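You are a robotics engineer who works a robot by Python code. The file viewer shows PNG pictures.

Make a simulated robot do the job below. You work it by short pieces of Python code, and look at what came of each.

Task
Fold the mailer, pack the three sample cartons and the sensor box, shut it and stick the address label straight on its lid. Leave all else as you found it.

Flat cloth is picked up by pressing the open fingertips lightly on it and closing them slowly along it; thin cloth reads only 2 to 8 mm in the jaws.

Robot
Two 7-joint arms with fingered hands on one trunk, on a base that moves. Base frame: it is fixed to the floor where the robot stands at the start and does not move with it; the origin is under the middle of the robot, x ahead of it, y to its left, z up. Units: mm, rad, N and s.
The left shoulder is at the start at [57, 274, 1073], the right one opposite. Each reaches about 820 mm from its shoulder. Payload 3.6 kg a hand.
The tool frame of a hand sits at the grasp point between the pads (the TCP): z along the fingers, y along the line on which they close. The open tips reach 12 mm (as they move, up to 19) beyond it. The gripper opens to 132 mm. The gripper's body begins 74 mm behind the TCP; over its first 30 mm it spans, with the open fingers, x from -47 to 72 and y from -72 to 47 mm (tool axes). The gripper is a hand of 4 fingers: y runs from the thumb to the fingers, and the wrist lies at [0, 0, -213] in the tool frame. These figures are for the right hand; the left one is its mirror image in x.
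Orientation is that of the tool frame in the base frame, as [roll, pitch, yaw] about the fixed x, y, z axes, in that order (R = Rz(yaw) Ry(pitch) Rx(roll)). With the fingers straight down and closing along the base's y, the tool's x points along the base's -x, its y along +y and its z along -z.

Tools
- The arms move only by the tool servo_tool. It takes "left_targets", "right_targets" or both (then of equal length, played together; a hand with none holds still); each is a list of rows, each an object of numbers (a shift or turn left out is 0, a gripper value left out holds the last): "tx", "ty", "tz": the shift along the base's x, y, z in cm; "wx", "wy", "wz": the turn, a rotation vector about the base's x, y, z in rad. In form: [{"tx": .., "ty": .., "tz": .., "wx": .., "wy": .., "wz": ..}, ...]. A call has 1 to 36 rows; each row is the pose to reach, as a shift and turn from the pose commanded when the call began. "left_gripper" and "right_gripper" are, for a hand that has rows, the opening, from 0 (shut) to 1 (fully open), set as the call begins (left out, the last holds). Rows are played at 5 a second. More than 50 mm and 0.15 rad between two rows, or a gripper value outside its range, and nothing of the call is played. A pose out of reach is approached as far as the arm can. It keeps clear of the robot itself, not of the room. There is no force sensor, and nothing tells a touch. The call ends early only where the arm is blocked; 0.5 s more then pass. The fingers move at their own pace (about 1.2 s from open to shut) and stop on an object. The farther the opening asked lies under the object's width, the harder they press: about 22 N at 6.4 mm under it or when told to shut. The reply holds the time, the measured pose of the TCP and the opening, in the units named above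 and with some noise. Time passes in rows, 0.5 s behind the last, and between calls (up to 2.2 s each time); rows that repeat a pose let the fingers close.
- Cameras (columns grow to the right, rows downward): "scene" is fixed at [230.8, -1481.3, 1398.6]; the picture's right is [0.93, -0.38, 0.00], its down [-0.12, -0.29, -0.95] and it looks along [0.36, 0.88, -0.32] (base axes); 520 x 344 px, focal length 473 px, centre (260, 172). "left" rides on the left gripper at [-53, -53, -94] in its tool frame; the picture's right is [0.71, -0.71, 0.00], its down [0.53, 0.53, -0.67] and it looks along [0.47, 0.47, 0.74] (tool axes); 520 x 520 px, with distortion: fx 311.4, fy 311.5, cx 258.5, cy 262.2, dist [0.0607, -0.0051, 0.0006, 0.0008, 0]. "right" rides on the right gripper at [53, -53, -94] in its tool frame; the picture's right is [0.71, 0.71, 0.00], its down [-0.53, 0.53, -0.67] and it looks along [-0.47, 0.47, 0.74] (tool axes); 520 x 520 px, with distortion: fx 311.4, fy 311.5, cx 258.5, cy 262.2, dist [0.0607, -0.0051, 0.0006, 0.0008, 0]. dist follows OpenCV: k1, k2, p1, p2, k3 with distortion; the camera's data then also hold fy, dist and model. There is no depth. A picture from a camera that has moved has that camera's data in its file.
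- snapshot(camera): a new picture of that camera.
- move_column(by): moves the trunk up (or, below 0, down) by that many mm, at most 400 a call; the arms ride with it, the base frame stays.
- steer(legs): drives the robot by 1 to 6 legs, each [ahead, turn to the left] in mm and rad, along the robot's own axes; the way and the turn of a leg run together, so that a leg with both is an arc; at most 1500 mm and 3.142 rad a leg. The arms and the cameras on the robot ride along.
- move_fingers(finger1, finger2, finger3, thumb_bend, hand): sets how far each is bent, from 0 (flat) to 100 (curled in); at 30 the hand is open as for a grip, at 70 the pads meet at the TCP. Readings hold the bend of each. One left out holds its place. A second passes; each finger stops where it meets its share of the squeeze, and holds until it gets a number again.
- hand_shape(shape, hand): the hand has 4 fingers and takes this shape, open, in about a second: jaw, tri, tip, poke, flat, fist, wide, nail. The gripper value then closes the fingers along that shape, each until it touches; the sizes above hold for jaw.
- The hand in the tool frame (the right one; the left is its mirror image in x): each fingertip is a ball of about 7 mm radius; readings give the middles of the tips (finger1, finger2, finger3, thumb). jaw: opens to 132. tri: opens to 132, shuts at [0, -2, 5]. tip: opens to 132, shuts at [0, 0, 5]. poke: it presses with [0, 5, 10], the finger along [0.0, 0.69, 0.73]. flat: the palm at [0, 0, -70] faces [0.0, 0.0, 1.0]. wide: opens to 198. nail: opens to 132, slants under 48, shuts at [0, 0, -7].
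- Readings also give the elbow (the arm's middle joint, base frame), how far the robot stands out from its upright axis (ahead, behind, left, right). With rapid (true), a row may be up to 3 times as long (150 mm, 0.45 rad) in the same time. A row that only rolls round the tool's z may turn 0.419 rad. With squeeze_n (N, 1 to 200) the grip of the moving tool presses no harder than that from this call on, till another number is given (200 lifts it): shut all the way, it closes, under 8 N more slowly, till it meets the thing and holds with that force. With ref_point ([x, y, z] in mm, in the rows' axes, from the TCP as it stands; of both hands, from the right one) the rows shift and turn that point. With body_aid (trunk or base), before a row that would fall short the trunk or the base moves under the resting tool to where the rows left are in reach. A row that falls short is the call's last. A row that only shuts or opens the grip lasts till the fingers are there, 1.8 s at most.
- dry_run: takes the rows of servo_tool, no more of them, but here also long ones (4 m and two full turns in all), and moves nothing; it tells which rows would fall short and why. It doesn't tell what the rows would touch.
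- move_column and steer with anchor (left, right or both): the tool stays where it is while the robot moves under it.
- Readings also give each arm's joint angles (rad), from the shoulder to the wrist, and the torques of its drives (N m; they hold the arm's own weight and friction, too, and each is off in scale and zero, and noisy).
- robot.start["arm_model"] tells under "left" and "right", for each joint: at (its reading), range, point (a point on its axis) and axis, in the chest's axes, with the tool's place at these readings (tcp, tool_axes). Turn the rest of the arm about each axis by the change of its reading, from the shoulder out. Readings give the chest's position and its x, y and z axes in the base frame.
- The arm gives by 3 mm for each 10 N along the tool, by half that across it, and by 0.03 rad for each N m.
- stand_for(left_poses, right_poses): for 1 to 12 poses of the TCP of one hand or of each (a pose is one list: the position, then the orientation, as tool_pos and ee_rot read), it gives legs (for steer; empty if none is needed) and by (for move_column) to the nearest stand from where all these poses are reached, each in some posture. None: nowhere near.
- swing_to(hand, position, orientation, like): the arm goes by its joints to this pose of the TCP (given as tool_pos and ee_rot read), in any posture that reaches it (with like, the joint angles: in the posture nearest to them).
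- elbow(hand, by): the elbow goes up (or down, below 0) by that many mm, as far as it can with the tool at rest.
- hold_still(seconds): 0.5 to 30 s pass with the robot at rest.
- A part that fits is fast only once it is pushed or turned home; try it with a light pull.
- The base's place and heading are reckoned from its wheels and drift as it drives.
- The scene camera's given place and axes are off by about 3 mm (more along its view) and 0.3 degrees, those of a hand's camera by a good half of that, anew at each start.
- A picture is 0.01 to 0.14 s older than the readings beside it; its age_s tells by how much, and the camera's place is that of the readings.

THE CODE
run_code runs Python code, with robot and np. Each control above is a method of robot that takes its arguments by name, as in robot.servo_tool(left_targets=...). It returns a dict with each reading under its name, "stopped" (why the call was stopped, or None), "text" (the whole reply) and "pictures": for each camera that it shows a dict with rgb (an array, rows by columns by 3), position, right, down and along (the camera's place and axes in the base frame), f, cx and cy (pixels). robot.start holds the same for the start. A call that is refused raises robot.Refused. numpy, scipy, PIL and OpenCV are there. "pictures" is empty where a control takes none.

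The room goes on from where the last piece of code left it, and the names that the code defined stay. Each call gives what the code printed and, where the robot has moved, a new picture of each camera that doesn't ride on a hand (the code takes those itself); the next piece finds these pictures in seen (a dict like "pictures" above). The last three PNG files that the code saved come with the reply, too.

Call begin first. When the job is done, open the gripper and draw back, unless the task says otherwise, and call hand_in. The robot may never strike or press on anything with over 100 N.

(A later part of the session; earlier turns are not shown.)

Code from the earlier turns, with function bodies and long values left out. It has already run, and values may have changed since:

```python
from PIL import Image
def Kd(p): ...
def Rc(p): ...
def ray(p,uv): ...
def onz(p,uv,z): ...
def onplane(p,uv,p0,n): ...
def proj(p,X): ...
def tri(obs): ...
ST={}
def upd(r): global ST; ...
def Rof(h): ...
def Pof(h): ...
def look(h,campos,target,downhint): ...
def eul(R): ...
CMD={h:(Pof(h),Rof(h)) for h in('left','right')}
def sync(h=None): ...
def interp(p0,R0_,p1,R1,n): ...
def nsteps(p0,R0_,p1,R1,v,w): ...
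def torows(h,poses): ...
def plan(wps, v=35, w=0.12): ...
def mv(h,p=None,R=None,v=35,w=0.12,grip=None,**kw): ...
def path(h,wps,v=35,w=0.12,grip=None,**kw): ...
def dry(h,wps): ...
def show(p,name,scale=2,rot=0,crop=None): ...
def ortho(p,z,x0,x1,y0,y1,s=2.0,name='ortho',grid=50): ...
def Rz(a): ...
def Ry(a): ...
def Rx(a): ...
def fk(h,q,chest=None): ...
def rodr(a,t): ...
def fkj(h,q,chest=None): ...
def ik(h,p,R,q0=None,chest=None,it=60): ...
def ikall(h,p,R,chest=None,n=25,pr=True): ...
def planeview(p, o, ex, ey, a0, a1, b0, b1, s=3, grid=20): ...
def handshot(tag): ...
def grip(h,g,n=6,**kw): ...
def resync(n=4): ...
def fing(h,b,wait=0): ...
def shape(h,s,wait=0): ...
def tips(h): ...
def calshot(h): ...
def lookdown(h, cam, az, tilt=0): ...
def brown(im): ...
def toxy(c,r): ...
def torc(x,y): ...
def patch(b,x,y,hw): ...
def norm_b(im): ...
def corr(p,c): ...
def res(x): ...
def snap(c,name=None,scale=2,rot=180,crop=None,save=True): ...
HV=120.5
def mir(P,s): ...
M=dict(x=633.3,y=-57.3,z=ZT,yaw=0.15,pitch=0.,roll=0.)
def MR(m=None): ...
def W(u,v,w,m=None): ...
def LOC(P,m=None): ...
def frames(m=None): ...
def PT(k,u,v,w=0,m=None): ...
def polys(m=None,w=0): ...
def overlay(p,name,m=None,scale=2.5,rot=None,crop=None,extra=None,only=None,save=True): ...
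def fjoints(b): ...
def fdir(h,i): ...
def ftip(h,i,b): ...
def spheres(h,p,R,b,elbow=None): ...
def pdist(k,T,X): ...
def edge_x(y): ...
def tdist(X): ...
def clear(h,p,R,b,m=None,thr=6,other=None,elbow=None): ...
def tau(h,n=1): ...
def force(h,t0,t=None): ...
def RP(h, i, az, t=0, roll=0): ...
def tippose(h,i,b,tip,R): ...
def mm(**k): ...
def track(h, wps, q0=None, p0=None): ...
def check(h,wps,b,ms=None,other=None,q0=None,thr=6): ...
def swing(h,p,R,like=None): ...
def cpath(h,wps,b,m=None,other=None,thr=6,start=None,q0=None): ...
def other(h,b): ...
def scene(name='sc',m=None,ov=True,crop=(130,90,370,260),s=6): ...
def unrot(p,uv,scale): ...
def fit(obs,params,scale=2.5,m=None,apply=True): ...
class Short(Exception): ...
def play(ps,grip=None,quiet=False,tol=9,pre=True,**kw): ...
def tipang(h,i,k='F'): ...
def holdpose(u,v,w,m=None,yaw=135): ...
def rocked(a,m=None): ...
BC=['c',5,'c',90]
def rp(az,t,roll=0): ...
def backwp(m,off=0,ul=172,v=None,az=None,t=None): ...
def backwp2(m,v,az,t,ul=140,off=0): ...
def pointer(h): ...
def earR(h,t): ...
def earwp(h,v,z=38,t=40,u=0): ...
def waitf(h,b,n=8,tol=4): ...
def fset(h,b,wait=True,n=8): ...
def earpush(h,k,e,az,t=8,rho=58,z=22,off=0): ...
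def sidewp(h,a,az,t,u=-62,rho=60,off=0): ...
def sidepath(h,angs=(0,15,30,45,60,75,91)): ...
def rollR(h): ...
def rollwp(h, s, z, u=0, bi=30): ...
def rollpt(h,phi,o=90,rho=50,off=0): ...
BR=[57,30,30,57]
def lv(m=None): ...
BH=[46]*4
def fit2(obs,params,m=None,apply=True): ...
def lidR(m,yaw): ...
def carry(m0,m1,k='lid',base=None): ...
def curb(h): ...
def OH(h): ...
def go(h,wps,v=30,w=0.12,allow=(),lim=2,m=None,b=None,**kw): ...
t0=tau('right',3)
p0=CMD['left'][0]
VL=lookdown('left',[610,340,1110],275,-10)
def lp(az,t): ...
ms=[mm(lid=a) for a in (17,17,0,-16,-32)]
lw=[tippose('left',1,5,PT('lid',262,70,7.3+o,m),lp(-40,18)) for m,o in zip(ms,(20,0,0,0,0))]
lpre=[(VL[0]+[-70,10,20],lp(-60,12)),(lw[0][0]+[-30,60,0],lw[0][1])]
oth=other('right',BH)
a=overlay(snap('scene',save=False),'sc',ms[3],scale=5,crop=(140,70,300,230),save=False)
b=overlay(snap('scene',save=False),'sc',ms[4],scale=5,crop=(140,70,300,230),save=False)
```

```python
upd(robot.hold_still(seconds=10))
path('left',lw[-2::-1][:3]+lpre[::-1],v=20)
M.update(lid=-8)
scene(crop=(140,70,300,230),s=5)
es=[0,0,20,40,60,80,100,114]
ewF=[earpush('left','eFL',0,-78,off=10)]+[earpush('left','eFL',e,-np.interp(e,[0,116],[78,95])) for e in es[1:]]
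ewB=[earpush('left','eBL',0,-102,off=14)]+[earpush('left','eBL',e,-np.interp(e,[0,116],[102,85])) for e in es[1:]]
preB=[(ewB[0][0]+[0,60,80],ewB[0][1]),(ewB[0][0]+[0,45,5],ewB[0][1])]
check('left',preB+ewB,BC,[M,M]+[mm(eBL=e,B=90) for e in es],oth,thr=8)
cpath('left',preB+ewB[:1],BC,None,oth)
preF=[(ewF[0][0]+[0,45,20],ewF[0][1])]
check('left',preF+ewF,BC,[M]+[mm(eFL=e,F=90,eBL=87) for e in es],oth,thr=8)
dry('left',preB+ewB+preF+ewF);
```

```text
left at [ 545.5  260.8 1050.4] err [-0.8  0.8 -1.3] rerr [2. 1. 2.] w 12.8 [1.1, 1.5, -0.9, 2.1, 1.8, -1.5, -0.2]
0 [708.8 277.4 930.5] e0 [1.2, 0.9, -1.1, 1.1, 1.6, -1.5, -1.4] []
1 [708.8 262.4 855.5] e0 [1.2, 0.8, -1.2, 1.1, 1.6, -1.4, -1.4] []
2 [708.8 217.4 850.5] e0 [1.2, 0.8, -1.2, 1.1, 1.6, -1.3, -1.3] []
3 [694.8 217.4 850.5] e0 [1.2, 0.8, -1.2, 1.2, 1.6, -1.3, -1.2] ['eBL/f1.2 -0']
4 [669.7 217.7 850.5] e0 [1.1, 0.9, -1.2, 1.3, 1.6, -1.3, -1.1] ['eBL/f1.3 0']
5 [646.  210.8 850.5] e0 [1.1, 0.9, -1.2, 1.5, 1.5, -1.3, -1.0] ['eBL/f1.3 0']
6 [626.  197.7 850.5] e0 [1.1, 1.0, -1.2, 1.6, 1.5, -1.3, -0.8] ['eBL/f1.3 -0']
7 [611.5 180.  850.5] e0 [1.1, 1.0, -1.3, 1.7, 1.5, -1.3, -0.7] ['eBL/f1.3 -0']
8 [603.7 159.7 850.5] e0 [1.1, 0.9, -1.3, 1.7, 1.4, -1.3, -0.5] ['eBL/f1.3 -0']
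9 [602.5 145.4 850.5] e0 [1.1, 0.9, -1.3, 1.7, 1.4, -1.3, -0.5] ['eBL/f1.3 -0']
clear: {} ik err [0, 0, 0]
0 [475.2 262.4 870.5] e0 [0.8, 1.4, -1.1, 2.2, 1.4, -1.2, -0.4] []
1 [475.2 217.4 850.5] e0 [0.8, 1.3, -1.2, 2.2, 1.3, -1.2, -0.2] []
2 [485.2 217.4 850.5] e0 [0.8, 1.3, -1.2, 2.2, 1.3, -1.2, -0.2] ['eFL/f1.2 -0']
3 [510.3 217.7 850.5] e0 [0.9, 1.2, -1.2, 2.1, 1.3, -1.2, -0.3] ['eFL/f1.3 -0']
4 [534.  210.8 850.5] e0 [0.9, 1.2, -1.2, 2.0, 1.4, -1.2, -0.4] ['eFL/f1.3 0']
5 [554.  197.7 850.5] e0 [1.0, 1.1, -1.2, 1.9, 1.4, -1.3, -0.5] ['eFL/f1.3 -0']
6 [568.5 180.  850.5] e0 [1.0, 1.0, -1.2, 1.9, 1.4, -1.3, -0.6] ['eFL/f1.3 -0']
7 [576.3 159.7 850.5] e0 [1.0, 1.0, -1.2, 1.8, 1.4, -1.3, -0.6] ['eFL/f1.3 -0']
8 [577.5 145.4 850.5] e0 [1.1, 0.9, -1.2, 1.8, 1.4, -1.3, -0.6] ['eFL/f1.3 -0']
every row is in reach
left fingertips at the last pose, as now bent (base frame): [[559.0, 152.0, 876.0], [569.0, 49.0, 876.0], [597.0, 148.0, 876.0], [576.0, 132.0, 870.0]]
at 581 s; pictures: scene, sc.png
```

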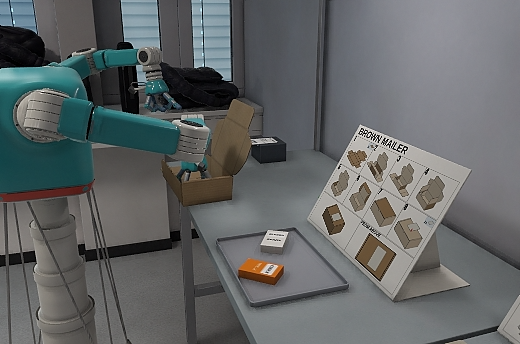

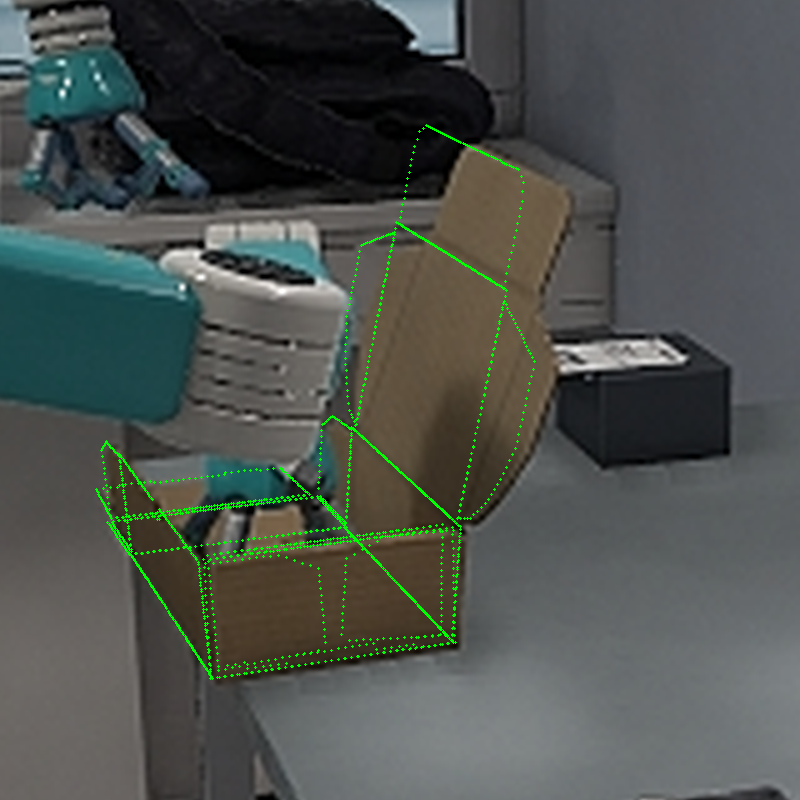

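```python
M.update(lid=-17)
es=[0,0,20,40,60,80,100,112]
ewF[-1]=earpush('left','eFL',112,-95); ewB[-1]=earpush('left','eBL',112,-85)
go('left',preB+ewB[:1],b=BC)
path('left',ewB[1:],v=10); print(LOC(tips('left')[1]))
upd(robot.hold_still(seconds=6))
path('left',[ewB[-2],ewB[-3],(ewB[-3][0]+[0,55,10],None)],v=20)
M.update(eBL=86)
go('left',preF+ewF[:1],b=BC)
path('left',ewF[1:],v=10); print(LOC(tips('left')[1]))
upd(robot.hold_still(seconds=6))
path('left',[ewF[-2],ewF[-3],(ewF[-3][0]+[0,55,20],None)],v=20)
M.update(eFL=86)
go('left',[VL],b=BC); shape('left','wide',2)
overlay(snap('left',save=False),'left');
```

```text
clear: {} ik err [0, 0, 0]
left at [709.3 217.3 850.1] err [ 0.5 -0.1 -0.4] rerr [-2.  0.  0.] w 12.8 [1.1, 0.8, -1.1, 1.1, 1.5, -1.4, -1.3]
left at [602.2 147.8 850.1] err [ 0.7  0.5 -0.4] rerr [-2. -2.  4.] w 12.8 [1.0, 0.9, -1.2, 1.7, 1.3, -1.3, -0.5]
[ 20.4 102.4  23.2]
left at [611.4 237.9 859.4] err [-0.1  2.9 -1.1] rerr [-4. -2.  1.] w 12.8 [1.0, 1.1, -1.1, 1.7, 1.5, -1.3, -0.8]
clear: {} ik err [0, 0]
left at [474.5 218.7 848.8] err [-0.7  1.3 -1.7] rerr [ 6.  4. -0.] w 12.8 [0.8, 1.3, -1.1, 2.2, 1.2, -1.2, -0.2]
left at [578.8 147.9 850.4] err [ 0.3  0.6 -0.1] rerr [-0. -4.  5.] w 12.8 [1.0, 0.9, -1.2, 1.8, 1.4, -1.3, -0.6]
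[-19.3 102.1  22.6]
left at [567.  234.8 870.1] err [-1.5 -0.2 -0.4] rerr [ 2. -1. -3.] w 12.8 [0.9, 1.2, -1.1, 1.9, 1.4, -1.3, -0.7]
clear: {} ik err [0]
left at [ 617.2  250.5 1029.4] err [ 0.9  0.5 -2.3] rerr [ 3. -5.  2.] w 12.7 [1.2, 1.2, -0.9, 1.7, 1.7, -1.6, -1.5]
at 614 s; pictures: scene, left.png
```

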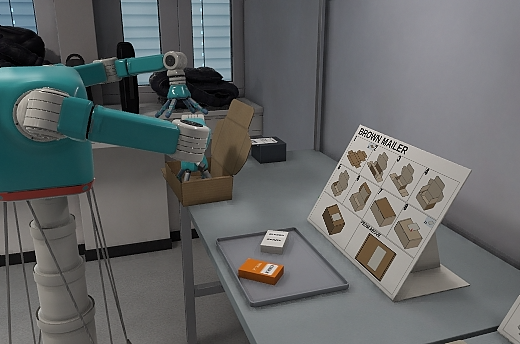

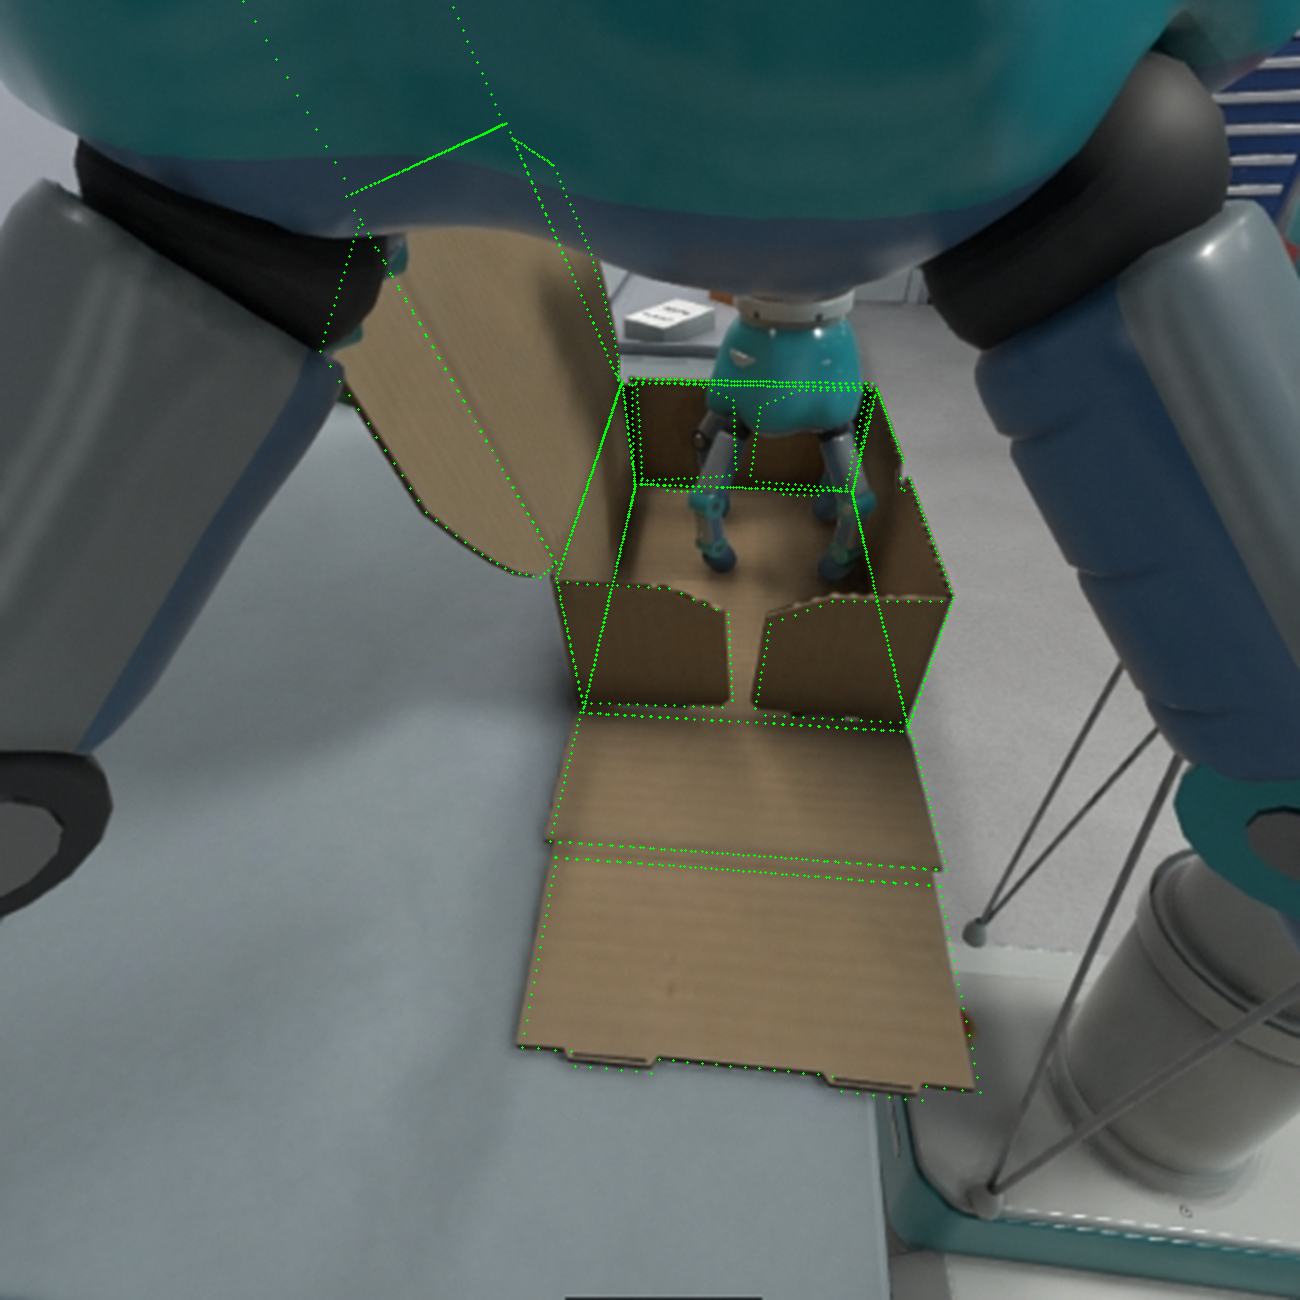

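```python
M.update(x=590.7,eFL=88)
pre,wps=sidepath('left')
angs=[0,0,15,30,45,60,75,91]
oth=other('right',BH)
check('left',pre+wps,BC,[M,M]+[mm(oL=a) for a in angs],oth,thr=8)
t=dry('left',pre+wps)['text']
assert 'every row' in t
go('left',[(VL[0]+[-60,10,-10],lp(-80,10))]); pointer('left')
go('left',pre,b=BC); go('left',wps[:1],v=15,b=BC)
path('left',wps[1:5],v=10); print(tipang('left',1,'oL'))
path('left',wps[5:],v=10); print(tipang('left',1,'oL'))
upd(robot.hold_still(seconds=20)); print(tipang('left',1,'oL'))
path('left',[wps[-2],wps[-3],(wps[-3][0]+[20,50,20],None)],v=20)
M.update(oL=68)
go('left',[(VL[0]+[-30,30,0],lp(-85,8)),VL],b=BC)
shape('left','wide',2)
overlay(snap('left',save=False),'left');
```

```text
0 [450.5 243.7 881.1] e0 [0.6, 1.6, -1.1, 2.4, 1.3, -0.7, -0.1] []
1 [440.5 218.7 766.1] e0 [0.1, 1.3, -1.0, 2.2, 0.4, -0.5, 0.5] []
2 [479.4 179.8 766.1] e0 [0.3, 1.2, -1.0, 2.2, 0.5, -0.6, 0.5] ['oL/f1.1 4', 'sL/f1.1 5', 'iL/f1.1 6']
3 [479.4 179.8 776.1] e0 [0.3, 1.2, -1.0, 2.2, 0.5, -0.6, 0.5] ['oL/f1.1 -6', 'sL/f1.1 -3', 'iL/f1.1 0']
4 [476.4 184.8 798.3] e0 [0.4, 1.2, -1.0, 2.3, 0.6, -0.8, 0.5] ['oL/f1.1 -3', 'sL/f1.1 -2', 'iL/f1.1 0']
5 [474.  185.4 820.4] e0 [0.5, 1.3, -1.0, 2.3, 0.8, -0.9, 0.4] ['oL/f1.2 -1', 'sL/f1.1 -0', 'iL/f1.1 1']
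6 [483.5 188.3 845.1] e0 [0.7, 1.3, -1.1, 2.3, 1.0, -1.0, 0.3] ['oL/f1.2 -0', 'sL/f1.1 1', 'iL/f1.1 3']
7 [500.  184.7 862.5] e0 [0.8, 1.2, -1.1, 2.2, 1.2, -1.1, 0.1] ['oL/f1.3 -0', 'sL/f1.2 4', 'iL/f1.1 8']
8 [518.  176.8 874. ] e0 [0.9, 1.2, -1.1, 2.2, 1.3, -1.2, 0.0] ['oL/f1.3 0', 'sL/f1.2 7']
9 [527.3 165.4 882.2] e0 [1.0, 1.1, -1.1, 2.1, 1.3, -1.3, -0.1] ['eFL/f1.3 0', 'oL/f1.3 -0']
every row is in reach
left fingertips at the last pose, as now bent (base frame): [[428.0, 137.0, 897.0], [557.0, 73.0, 919.0], [623.0, 201.0, 896.0], [494.0, 268.0, 878.0]]
clear: {} ik err [0]
left at [ 555.6  260.9 1021.7] err [-0.7  0.9  0. ] rerr [ 4. -5.  1.] w 196.6 [1.1, 1.4, -0.9, 2.0, 1.8, -1.5, -0.6]
[76.0, 22.0, 76.0, 91.0] [[-20.6, -0.5, -27.0], [0.4, 80.8, -2.5], [19.4, -0.3, -27.0], [-0.1, 17.7, -17.7]]
clear: {} ik err [0, 0]
left at [438.9 219.8 763.2] err [-1.6  1.1 -2.9] rerr [-1. -1. -2.] w 12.8 [0.1, 1.3, -0.9, 2.2, 0.5, -0.5, 0.4]
clear: {(0, 'oL/f1.2'): 7.0, (0, 'oL/f1.1'): 4.0, (0, 'sL/f1.1'): 5.0, (0, 'iL/f1.1'): 6.0} ik err [0]
left at [479.  179.6 764.4] err [-0.4 -0.2 -1.7] rerr [ 3.  2. -2.] w 12.8 [0.2, 1.1, -1.0, 2.2, 0.5, -0.6, 0.4]
left at [482.9 188.6 843.8] err [-0.6  0.3 -1.3] rerr [ 2. -0. -1.] w 12.8 [0.6, 1.3, -1.0, 2.3, 1.0, -1.1, 0.3]
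(np.float64(41.3), np.float64(59.4))
left at [527.8 168.5 882.6] err [0.5 3.1 0.4] rerr [6. 1. 3.] w 12.8 [0.9, 1.1, -1.1, 2.1, 1.3, -1.3, -0.1]
(np.float64(86.4), np.float64(58.9))
(np.float64(86.5), np.float64(58.9))
left at [519.3 236.8 883.2] err [-0.7  2.1  0.7] rerr [ 0.  0. -2.] w 12.8 [0.7, 1.4, -1.0, 2.2, 1.3, -1.1, -0.1]
clear: {} ik err [0, 0]
left at [ 616.1  250.5 1030.5] err [-0.2  0.5 -1.2] rerr [-1.  1. -1.] w 12.8 [1.1, 1.2, -0.9, 1.7, 1.7, -1.6, -1.5]
at 659 s; pictures: scene, left.png
```

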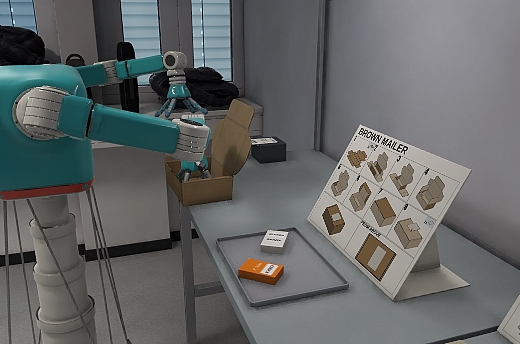

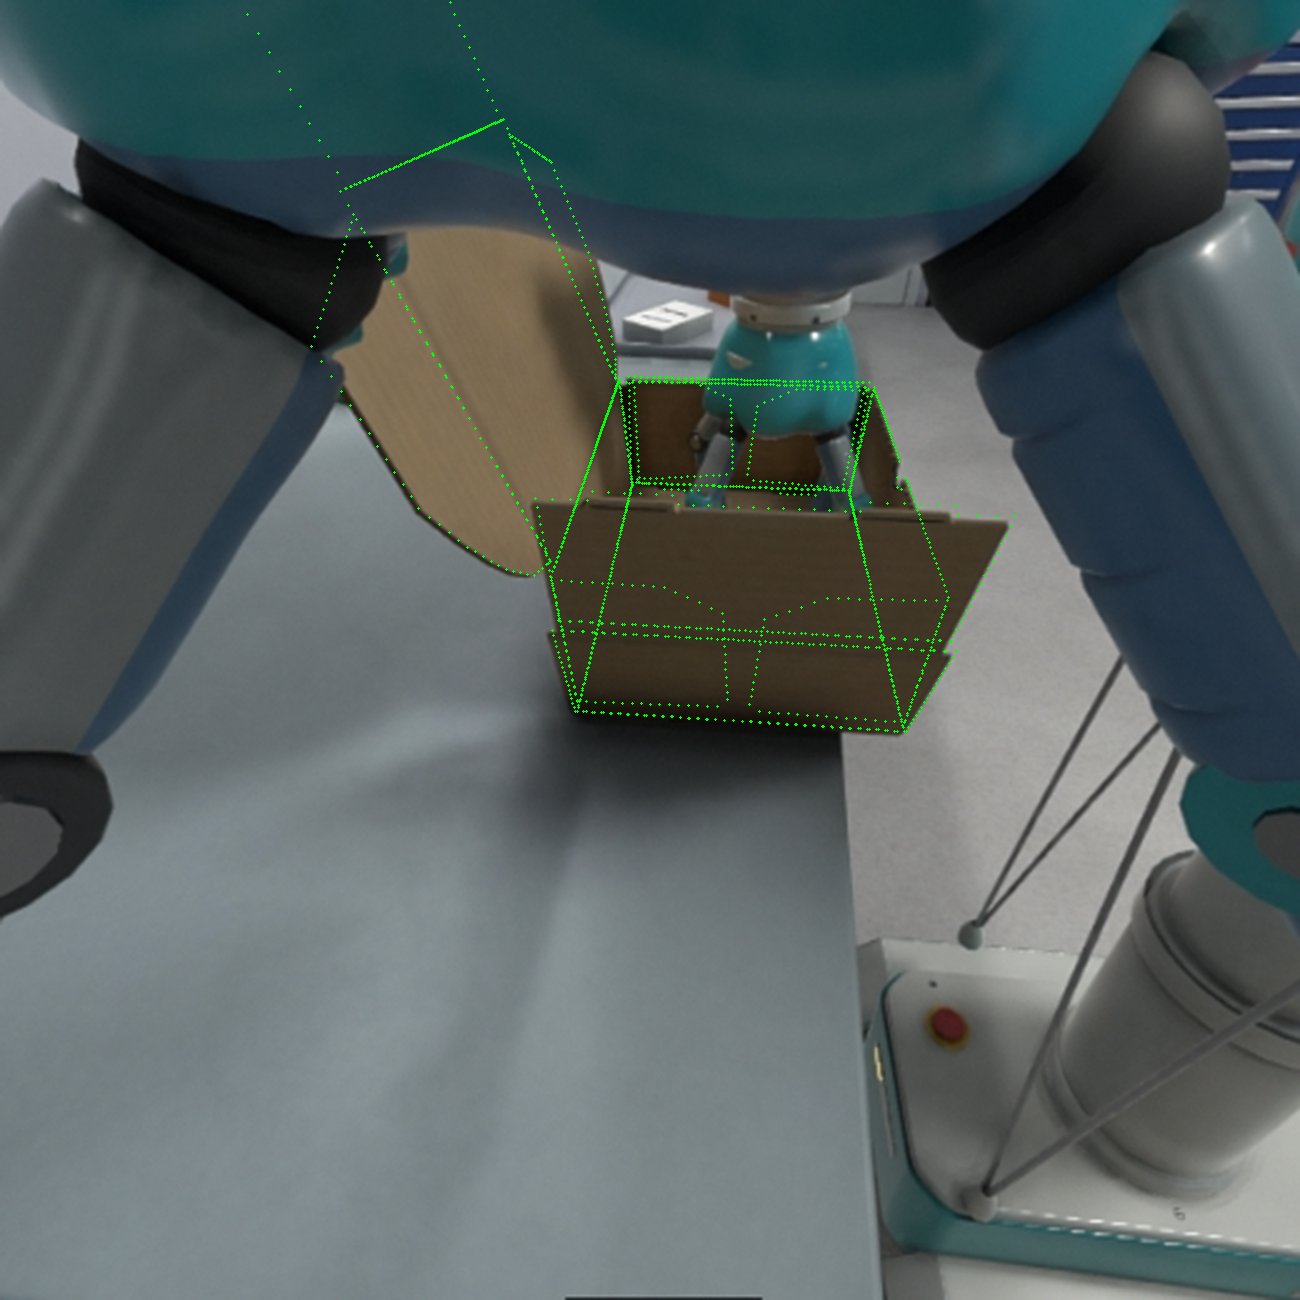

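```python
M.update(oL=67)
h='left'
seq=[rollpt(h,0,67,off=20),rollpt(h,0,67),rollpt(h,12,80),rollpt(h,25,90),rollpt(h,45),rollpt(h,65),rollpt(h,85),rollpt(h,100,rho=52),rollpt(h,115,rho=56),rollpt(h,130,rho=62)]
wps=[rollwp(h,s,z) for s,z,m in seq]
check(h,wps,BR,[m for s,z,m in seq],oth,thr=6)
go(h,[(VL[0]+[-20,20,20],wps[0][1])]); fset(h,BR); fset(h,[None,31,31,None])
go(h,wps[:1],v=25)
path(h,wps[1:7],v=10); print(ST['left_bend'],LOC(tips(h)))
overlay(snap('left',save=False),'left',seq[6][2],scale=2);
```

```text
0 [590.7 200.5 968. ] e0 [1.2, 1.1, -1.1, 1.9, 1.5, -1.6, -1.3] []
1 [590.7 182.1 975.8] e0 [1.3, 1.0, -1.1, 1.9, 1.5, -1.6, -1.3] ['iL/f2.1 -7']
2 [590.7 142.7 988.8] e0 [1.4, 1.0, -1.2, 1.8, 1.6, -1.6, -1.2] ['iL/f2.2 -0']
3 [590.7 107.2 988.5] e0 [1.4, 0.9, -1.2, 1.8, 1.6, -1.6, -1.1] ['iL/f2.3 -0']
4 [590.7  90.  980.6] e0 [1.4, 0.8, -1.3, 1.8, 1.6, -1.5, -1.1] ['iL/f2.3 0']
5 [590.7  76.4 967.5] e0 [1.4, 0.8, -1.3, 1.8, 1.6, -1.5, -1.1] ['iL/f2.3 0']
6 [590.7  68.  950.7] e0 [1.4, 0.8, -1.3, 1.7, 1.6, -1.5, -1.1] ['iL/f2.3 -0']
7 [590.7  63.7 936.5] e0 [1.4, 0.7, -1.4, 1.7, 1.5, -1.4, -1.1] ['oL/f3.3 6', 'sL/f3.3 6', 'iL/f1.3 0']
8 [590.7  61.4 920.4] e0 [1.4, 0.7, -1.4, 1.7, 1.5, -1.4, -1.1] ['eFL/f0.3 3', 'eBL/f3.3 1', 'oL/f3.3 3', 'iL/f1.3 0']
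9 [590.7  62.3 902.1] e0 [1.4, 0.7, -1.4, 1.7, 1.5, -1.4, -1.1] ['eFL/f0.3 4', 'eBL/f3.3 2', 'oL/f3.3 4', 'iL/f1.3 0']
clear: {} ik err [0]
left at [ 597.   272.9 1049.2] err [ 0.7  2.9 -2.5] rerr [ 0. -2.  1.] w 196.7 [1.2, 1.2, -0.9, 1.8, 1.6, -1.8, -1.5]
left bend [54.0, 30.0, 30.0, 56.0]
left bend [56.0, 31.0, 31.0, 56.0]
clear: {} ik err [0]
left at [590.3 198.9 968.2] err [-0.4 -1.6  0.2] rerr [ 0. -2.  0.] w 27.2 [1.2, 1.1, -1.0, 1.9, 1.5, -1.6, -1.3]
left at [590.5  68.8 948.9] err [-0.2  0.8 -1.8] rerr [-2. -5. -3.] w 27.2 [1.3, 0.7, -1.1, 1.8, 1.4, -1.6, -1.1]
[56.0, 29.0, 31.0, 56.0] [[-21.3 140.   90.2]
 [-53.2  67.2  93.4]
 [ 49.8  68.5  90.5]
 [ 20.5 139.8  91.2]]
at 669 s; pictures: scene, left.png
```

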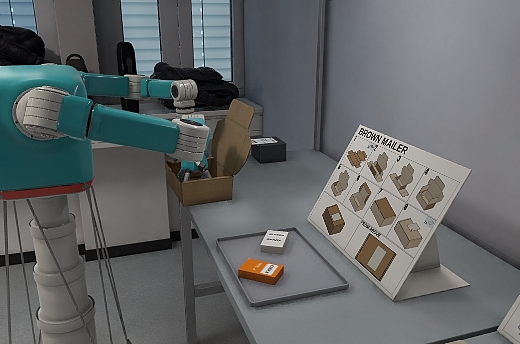

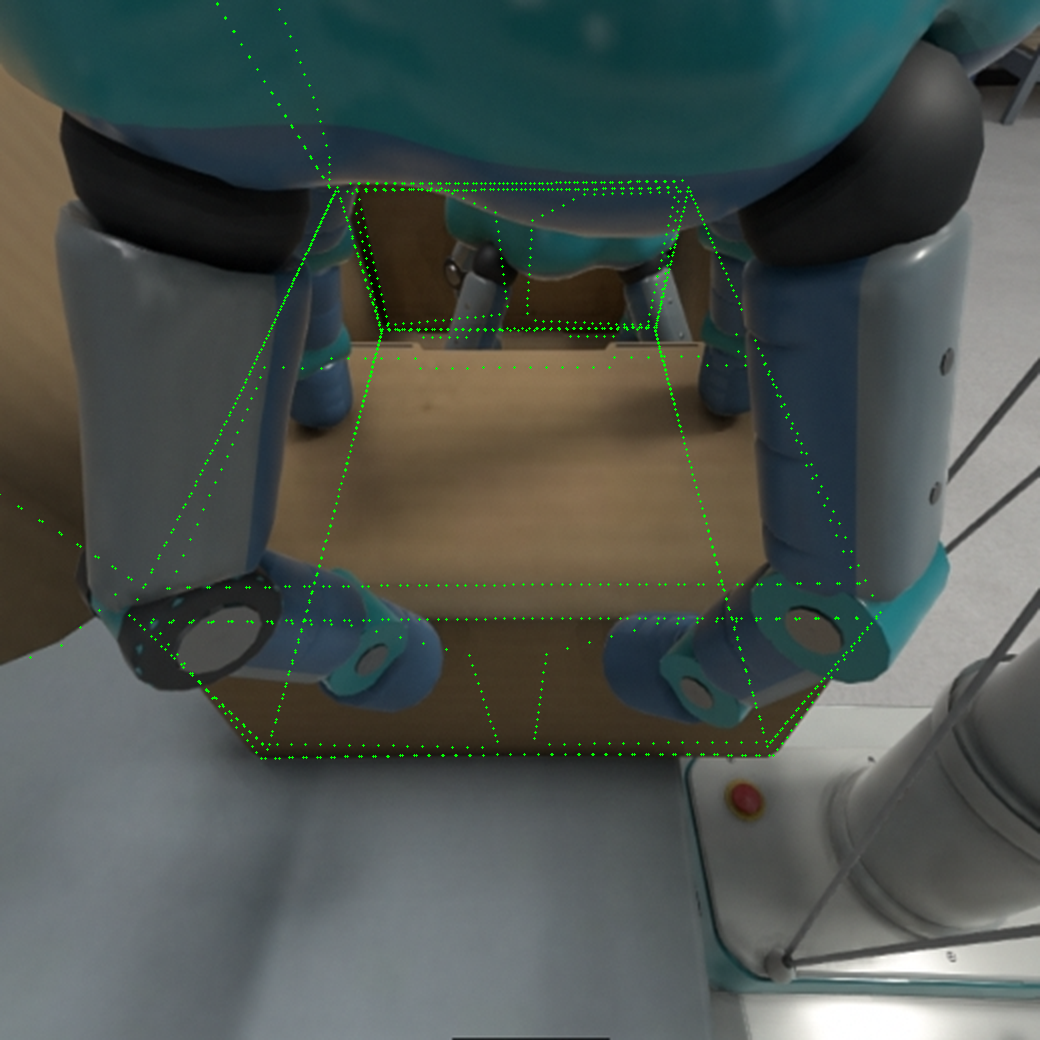

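```python
def rv(m=None): return overlay(snap('right',save=False),'right',m or mm(oL=90,sL=90,iL=90),scale=4,crop=(150,70,370,190),save=False,only=['base'])
path(h,wps[7:],v=6); print(ST['left_bend'],LOC(tips(h)))
a=rv()
fset(h,[None,45,45,None],n=5); print(LOC(tips(h)))
mv(h,W(0,HV-7,33),v=6)
fset(h,[None,53,53,None],n=4); print(LOC(tips(h)))
mv(h,W(0,HV-6,24),v=4); print(LOC(tips(h)))
b=rv()
Image.fromarray(np.vstack([a,b])).save('right.png')
overlay(snap('left',save=False),'left',mm(oL=90,sL=90,iL=72),scale=2);
```

```text
left at [590.4  62.5 902.8] err [-0.3  0.2  0.7] rerr [-5. -2. -2.] w 27.1 [1.2, 0.7, -1.2, 1.7, 1.3, -1.6, -1.1]
[56.0, 30.0, 31.0, 56.0] [[-21.4 133.6  44.1]
 [-52.3  61.2  45.9]
 [ 49.8  62.6  46.9]
 [ 20.4 133.5  45. ]]
left bend [56.0, 33.0, 36.0, 56.0]
[[-21.5 134.5  41.3]
 [-49.2  64.8  41.4]
 [ 44.3  69.2  41. ]
 [ 20.3 134.3  42.3]]
left at [590.2  64.1 885.9] err [-0.5  0.6  0.2] rerr [-2. -5. -2.] w 27.2 [1.2, 0.6, -1.2, 1.7, 1.3, -1.6, -1.1]
left bend [56.0, 50.0, 49.0, 56.0]
[[-21.8 134.9  27.3]
 [-28.5  86.   24.2]
 [ 27.3  85.4  25.4]
 [ 19.9 134.9  28.1]]
left at [591.   64.2 877.7] err [ 0.3 -0.3  1. ] rerr [-0. -3.  0.] w 27.2 [1.2, 0.6, -1.2, 1.7, 1.3, -1.5, -1.1]
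[[-20.8 135.3  19.1]
 [-24.   89.7  17. ]
 [ 27.5  88.   17.7]
 [ 21.  135.3  20. ]]
at 678 s; pictures: scene, right.png, left.png
```

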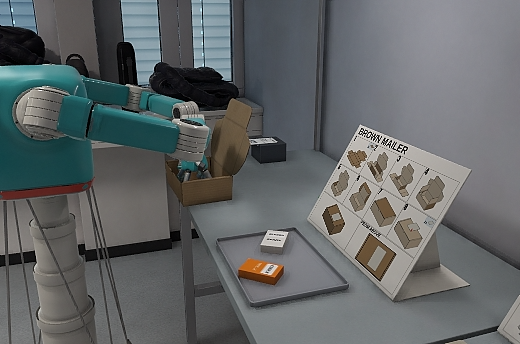

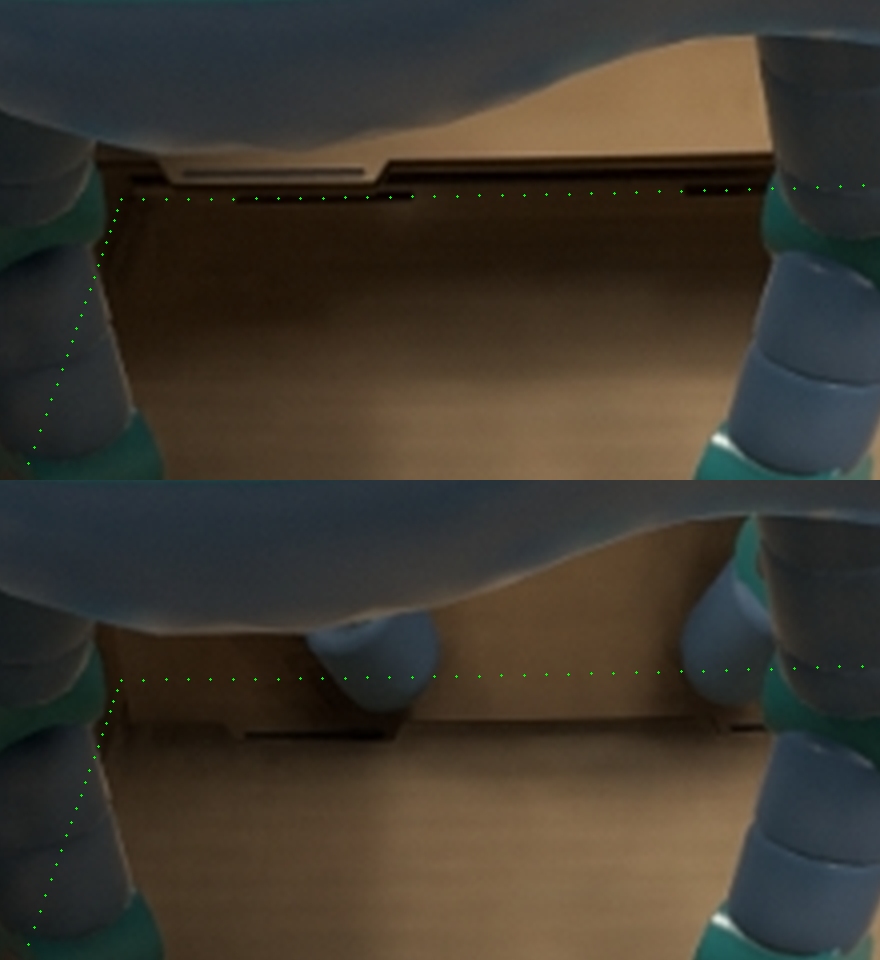

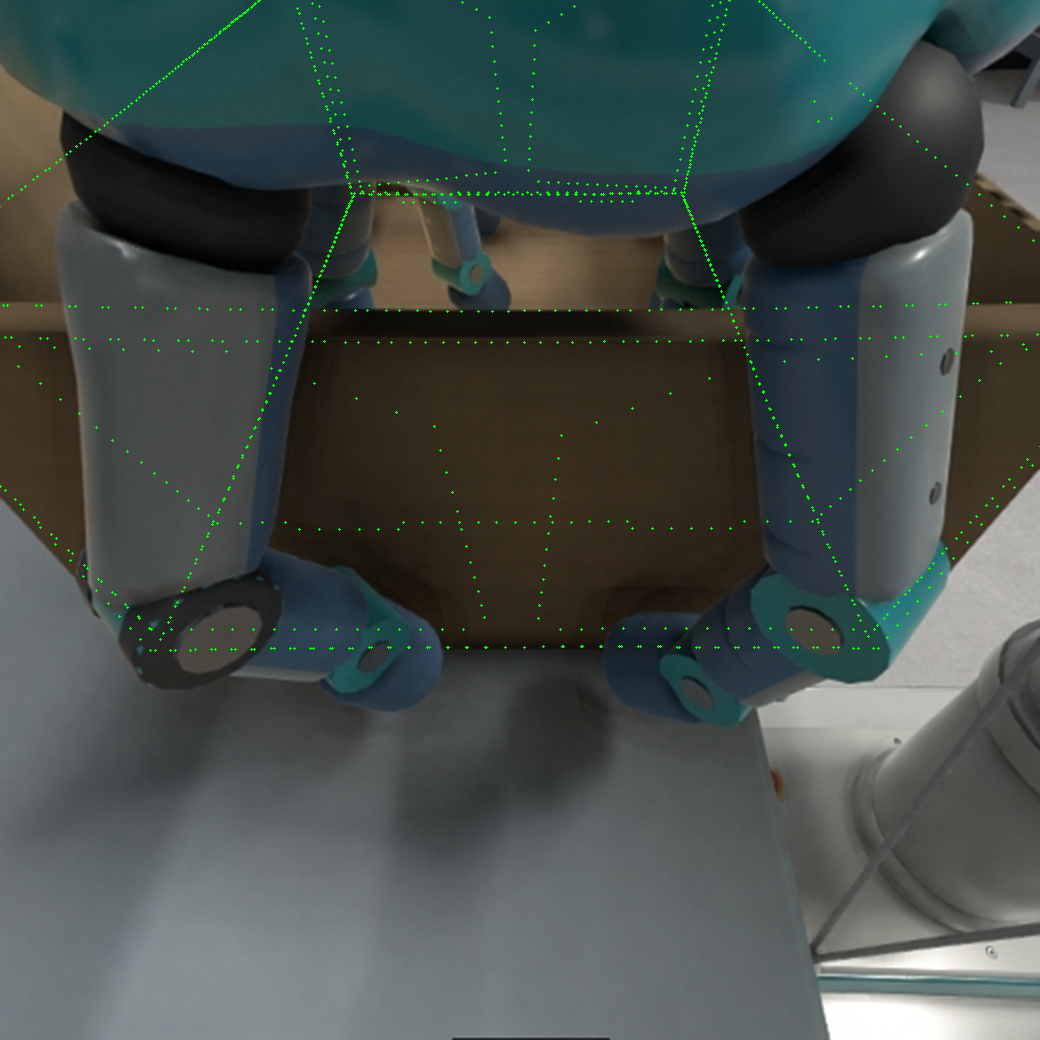

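```python
mv(h,W(0,HV-4.5,23),v=4)
grip(h,0.0,n=8); print(LOC(tips(h)),ST['left_bend'],ST['left_grip_width'],Pof(h)-CMD[h][0])
a=rv()
upd(robot.hold_still(seconds=3)); print(LOC(tips(h)),ST['left_bend'])
b=rv()
Image.fromarray(np.vstack([a,b])).save('right.png')
```

```text
left at [590.3  64.6 876.2] err [-0.4 -1.4  0.5] rerr [-5. -3.  0.] w 27.2 [1.2, 0.6, -1.2, 1.7, 1.3, -1.5, -1.1]
[[ -6.7 125.7  17.5]
 [-10.8 107.7  19.9]
 [ 11.6 108.1  20.4]
 [  6.4 125.6  18.7]] [70.0, 68.0, 67.0, 65.0] 25.2 [ 0.4  3.  -3.1]
[[ -6.7 125.7  17.5]
 [-10.8 107.7  19.9]
 [ 11.6 108.1  20.5]
 [  6.4 125.6  18.7]] [70.0, 68.0, 67.0, 65.0]
at 684 s; pictures: scene, right.png
```

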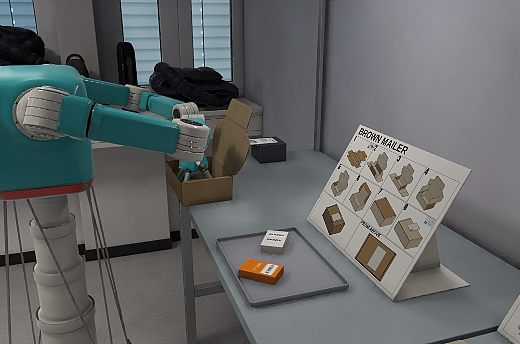

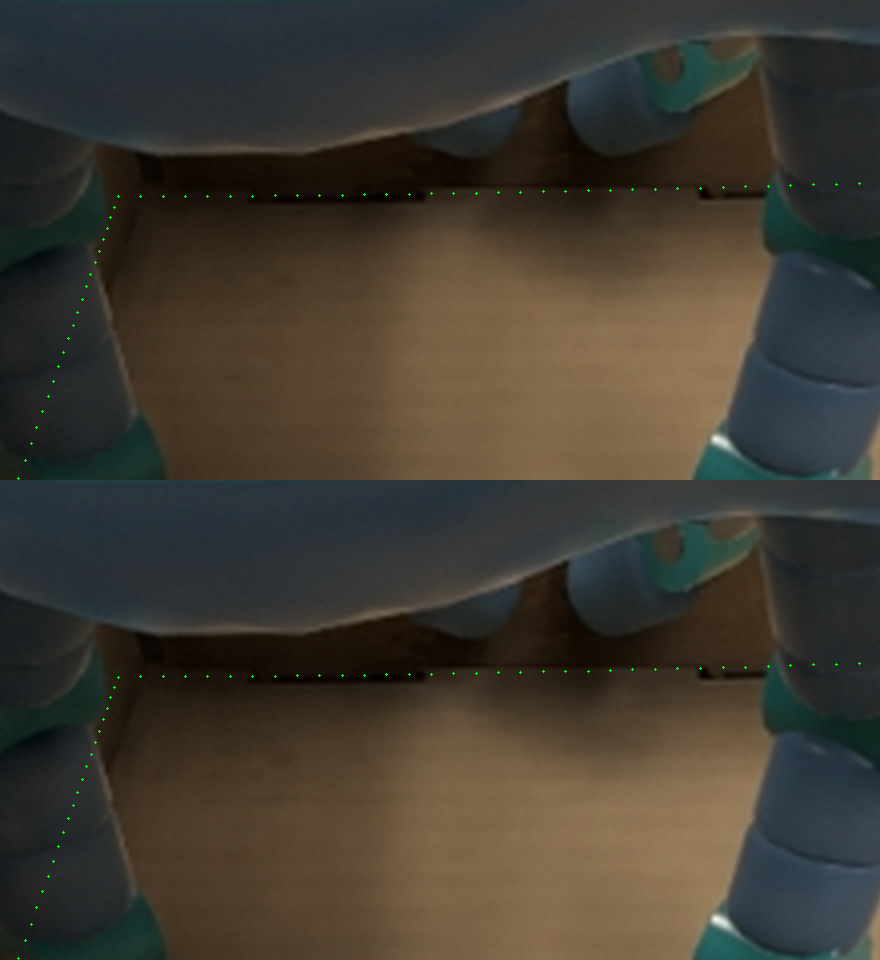

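```python
fset(h,[45]*4,n=4)
M.update(oL=90,sL=90,iL=90,eFL=90,eBL=90)
go(h,[(W(0,HV-4,110),None),(W(0,HV+15,150),None),VL],v=22)
a=rv()
Image.fromarray(a).save('right.png')
shape(h,'wide',2)
overlay(snap('left',save=False),'left');
```

```text
left bend [45.0, 45.0, 45.0, 46.0]
clear: {} ik err [0, 0, 0]
left at [ 617.5  252.8 1031.4] err [ 1.2  2.8 -0.3] rerr [-0. -1. -3.] w 52.6 [1.1, 1.2, -0.8, 1.7, 1.7, -1.6, -1.5]
at 692 s; pictures: scene, right.png, left.png
```

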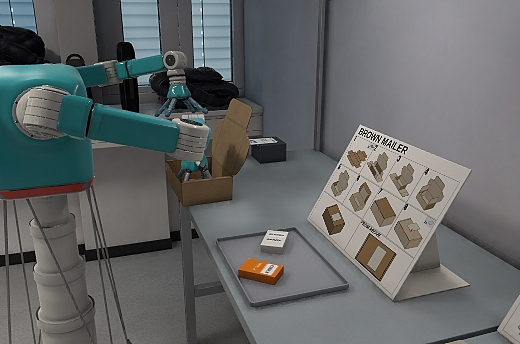

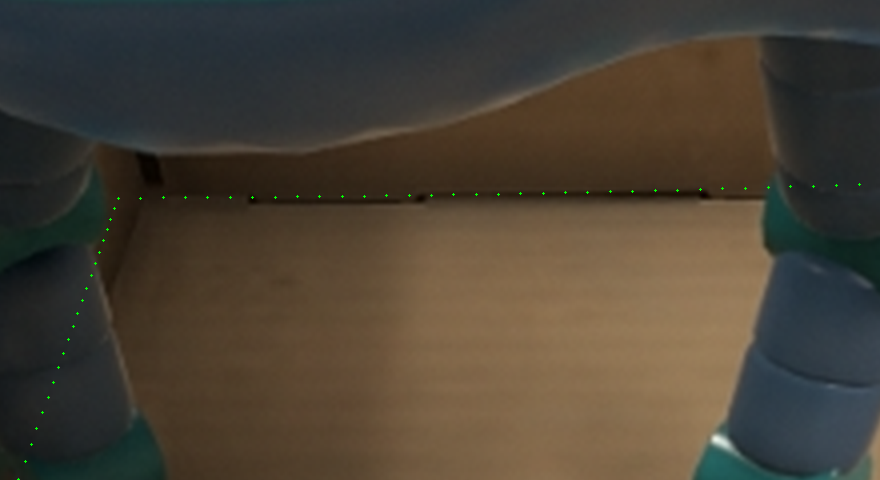

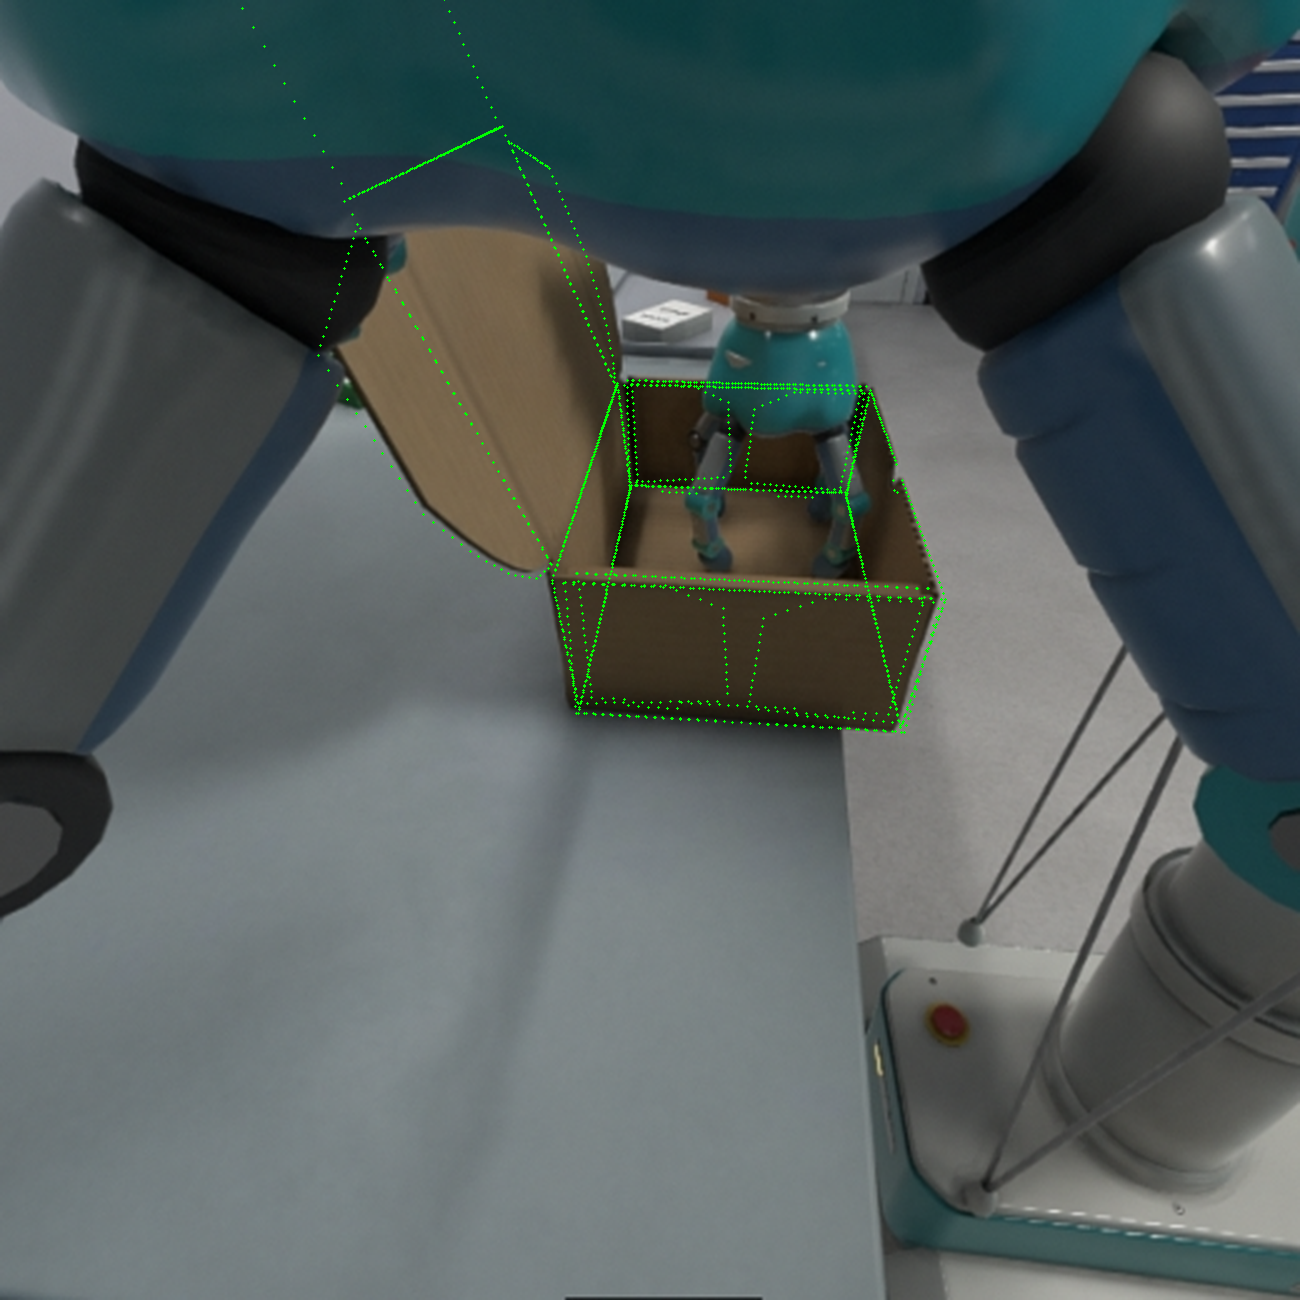

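```python
import inspect
p=snap('left','l',scale=2); 
pr=snap('right','r',scale=2)
scene('sc',ov=False,crop=(100,60,460,300),s=4)
```

```text
at 692 s; pictures: l.png, r.png, sc.png
```

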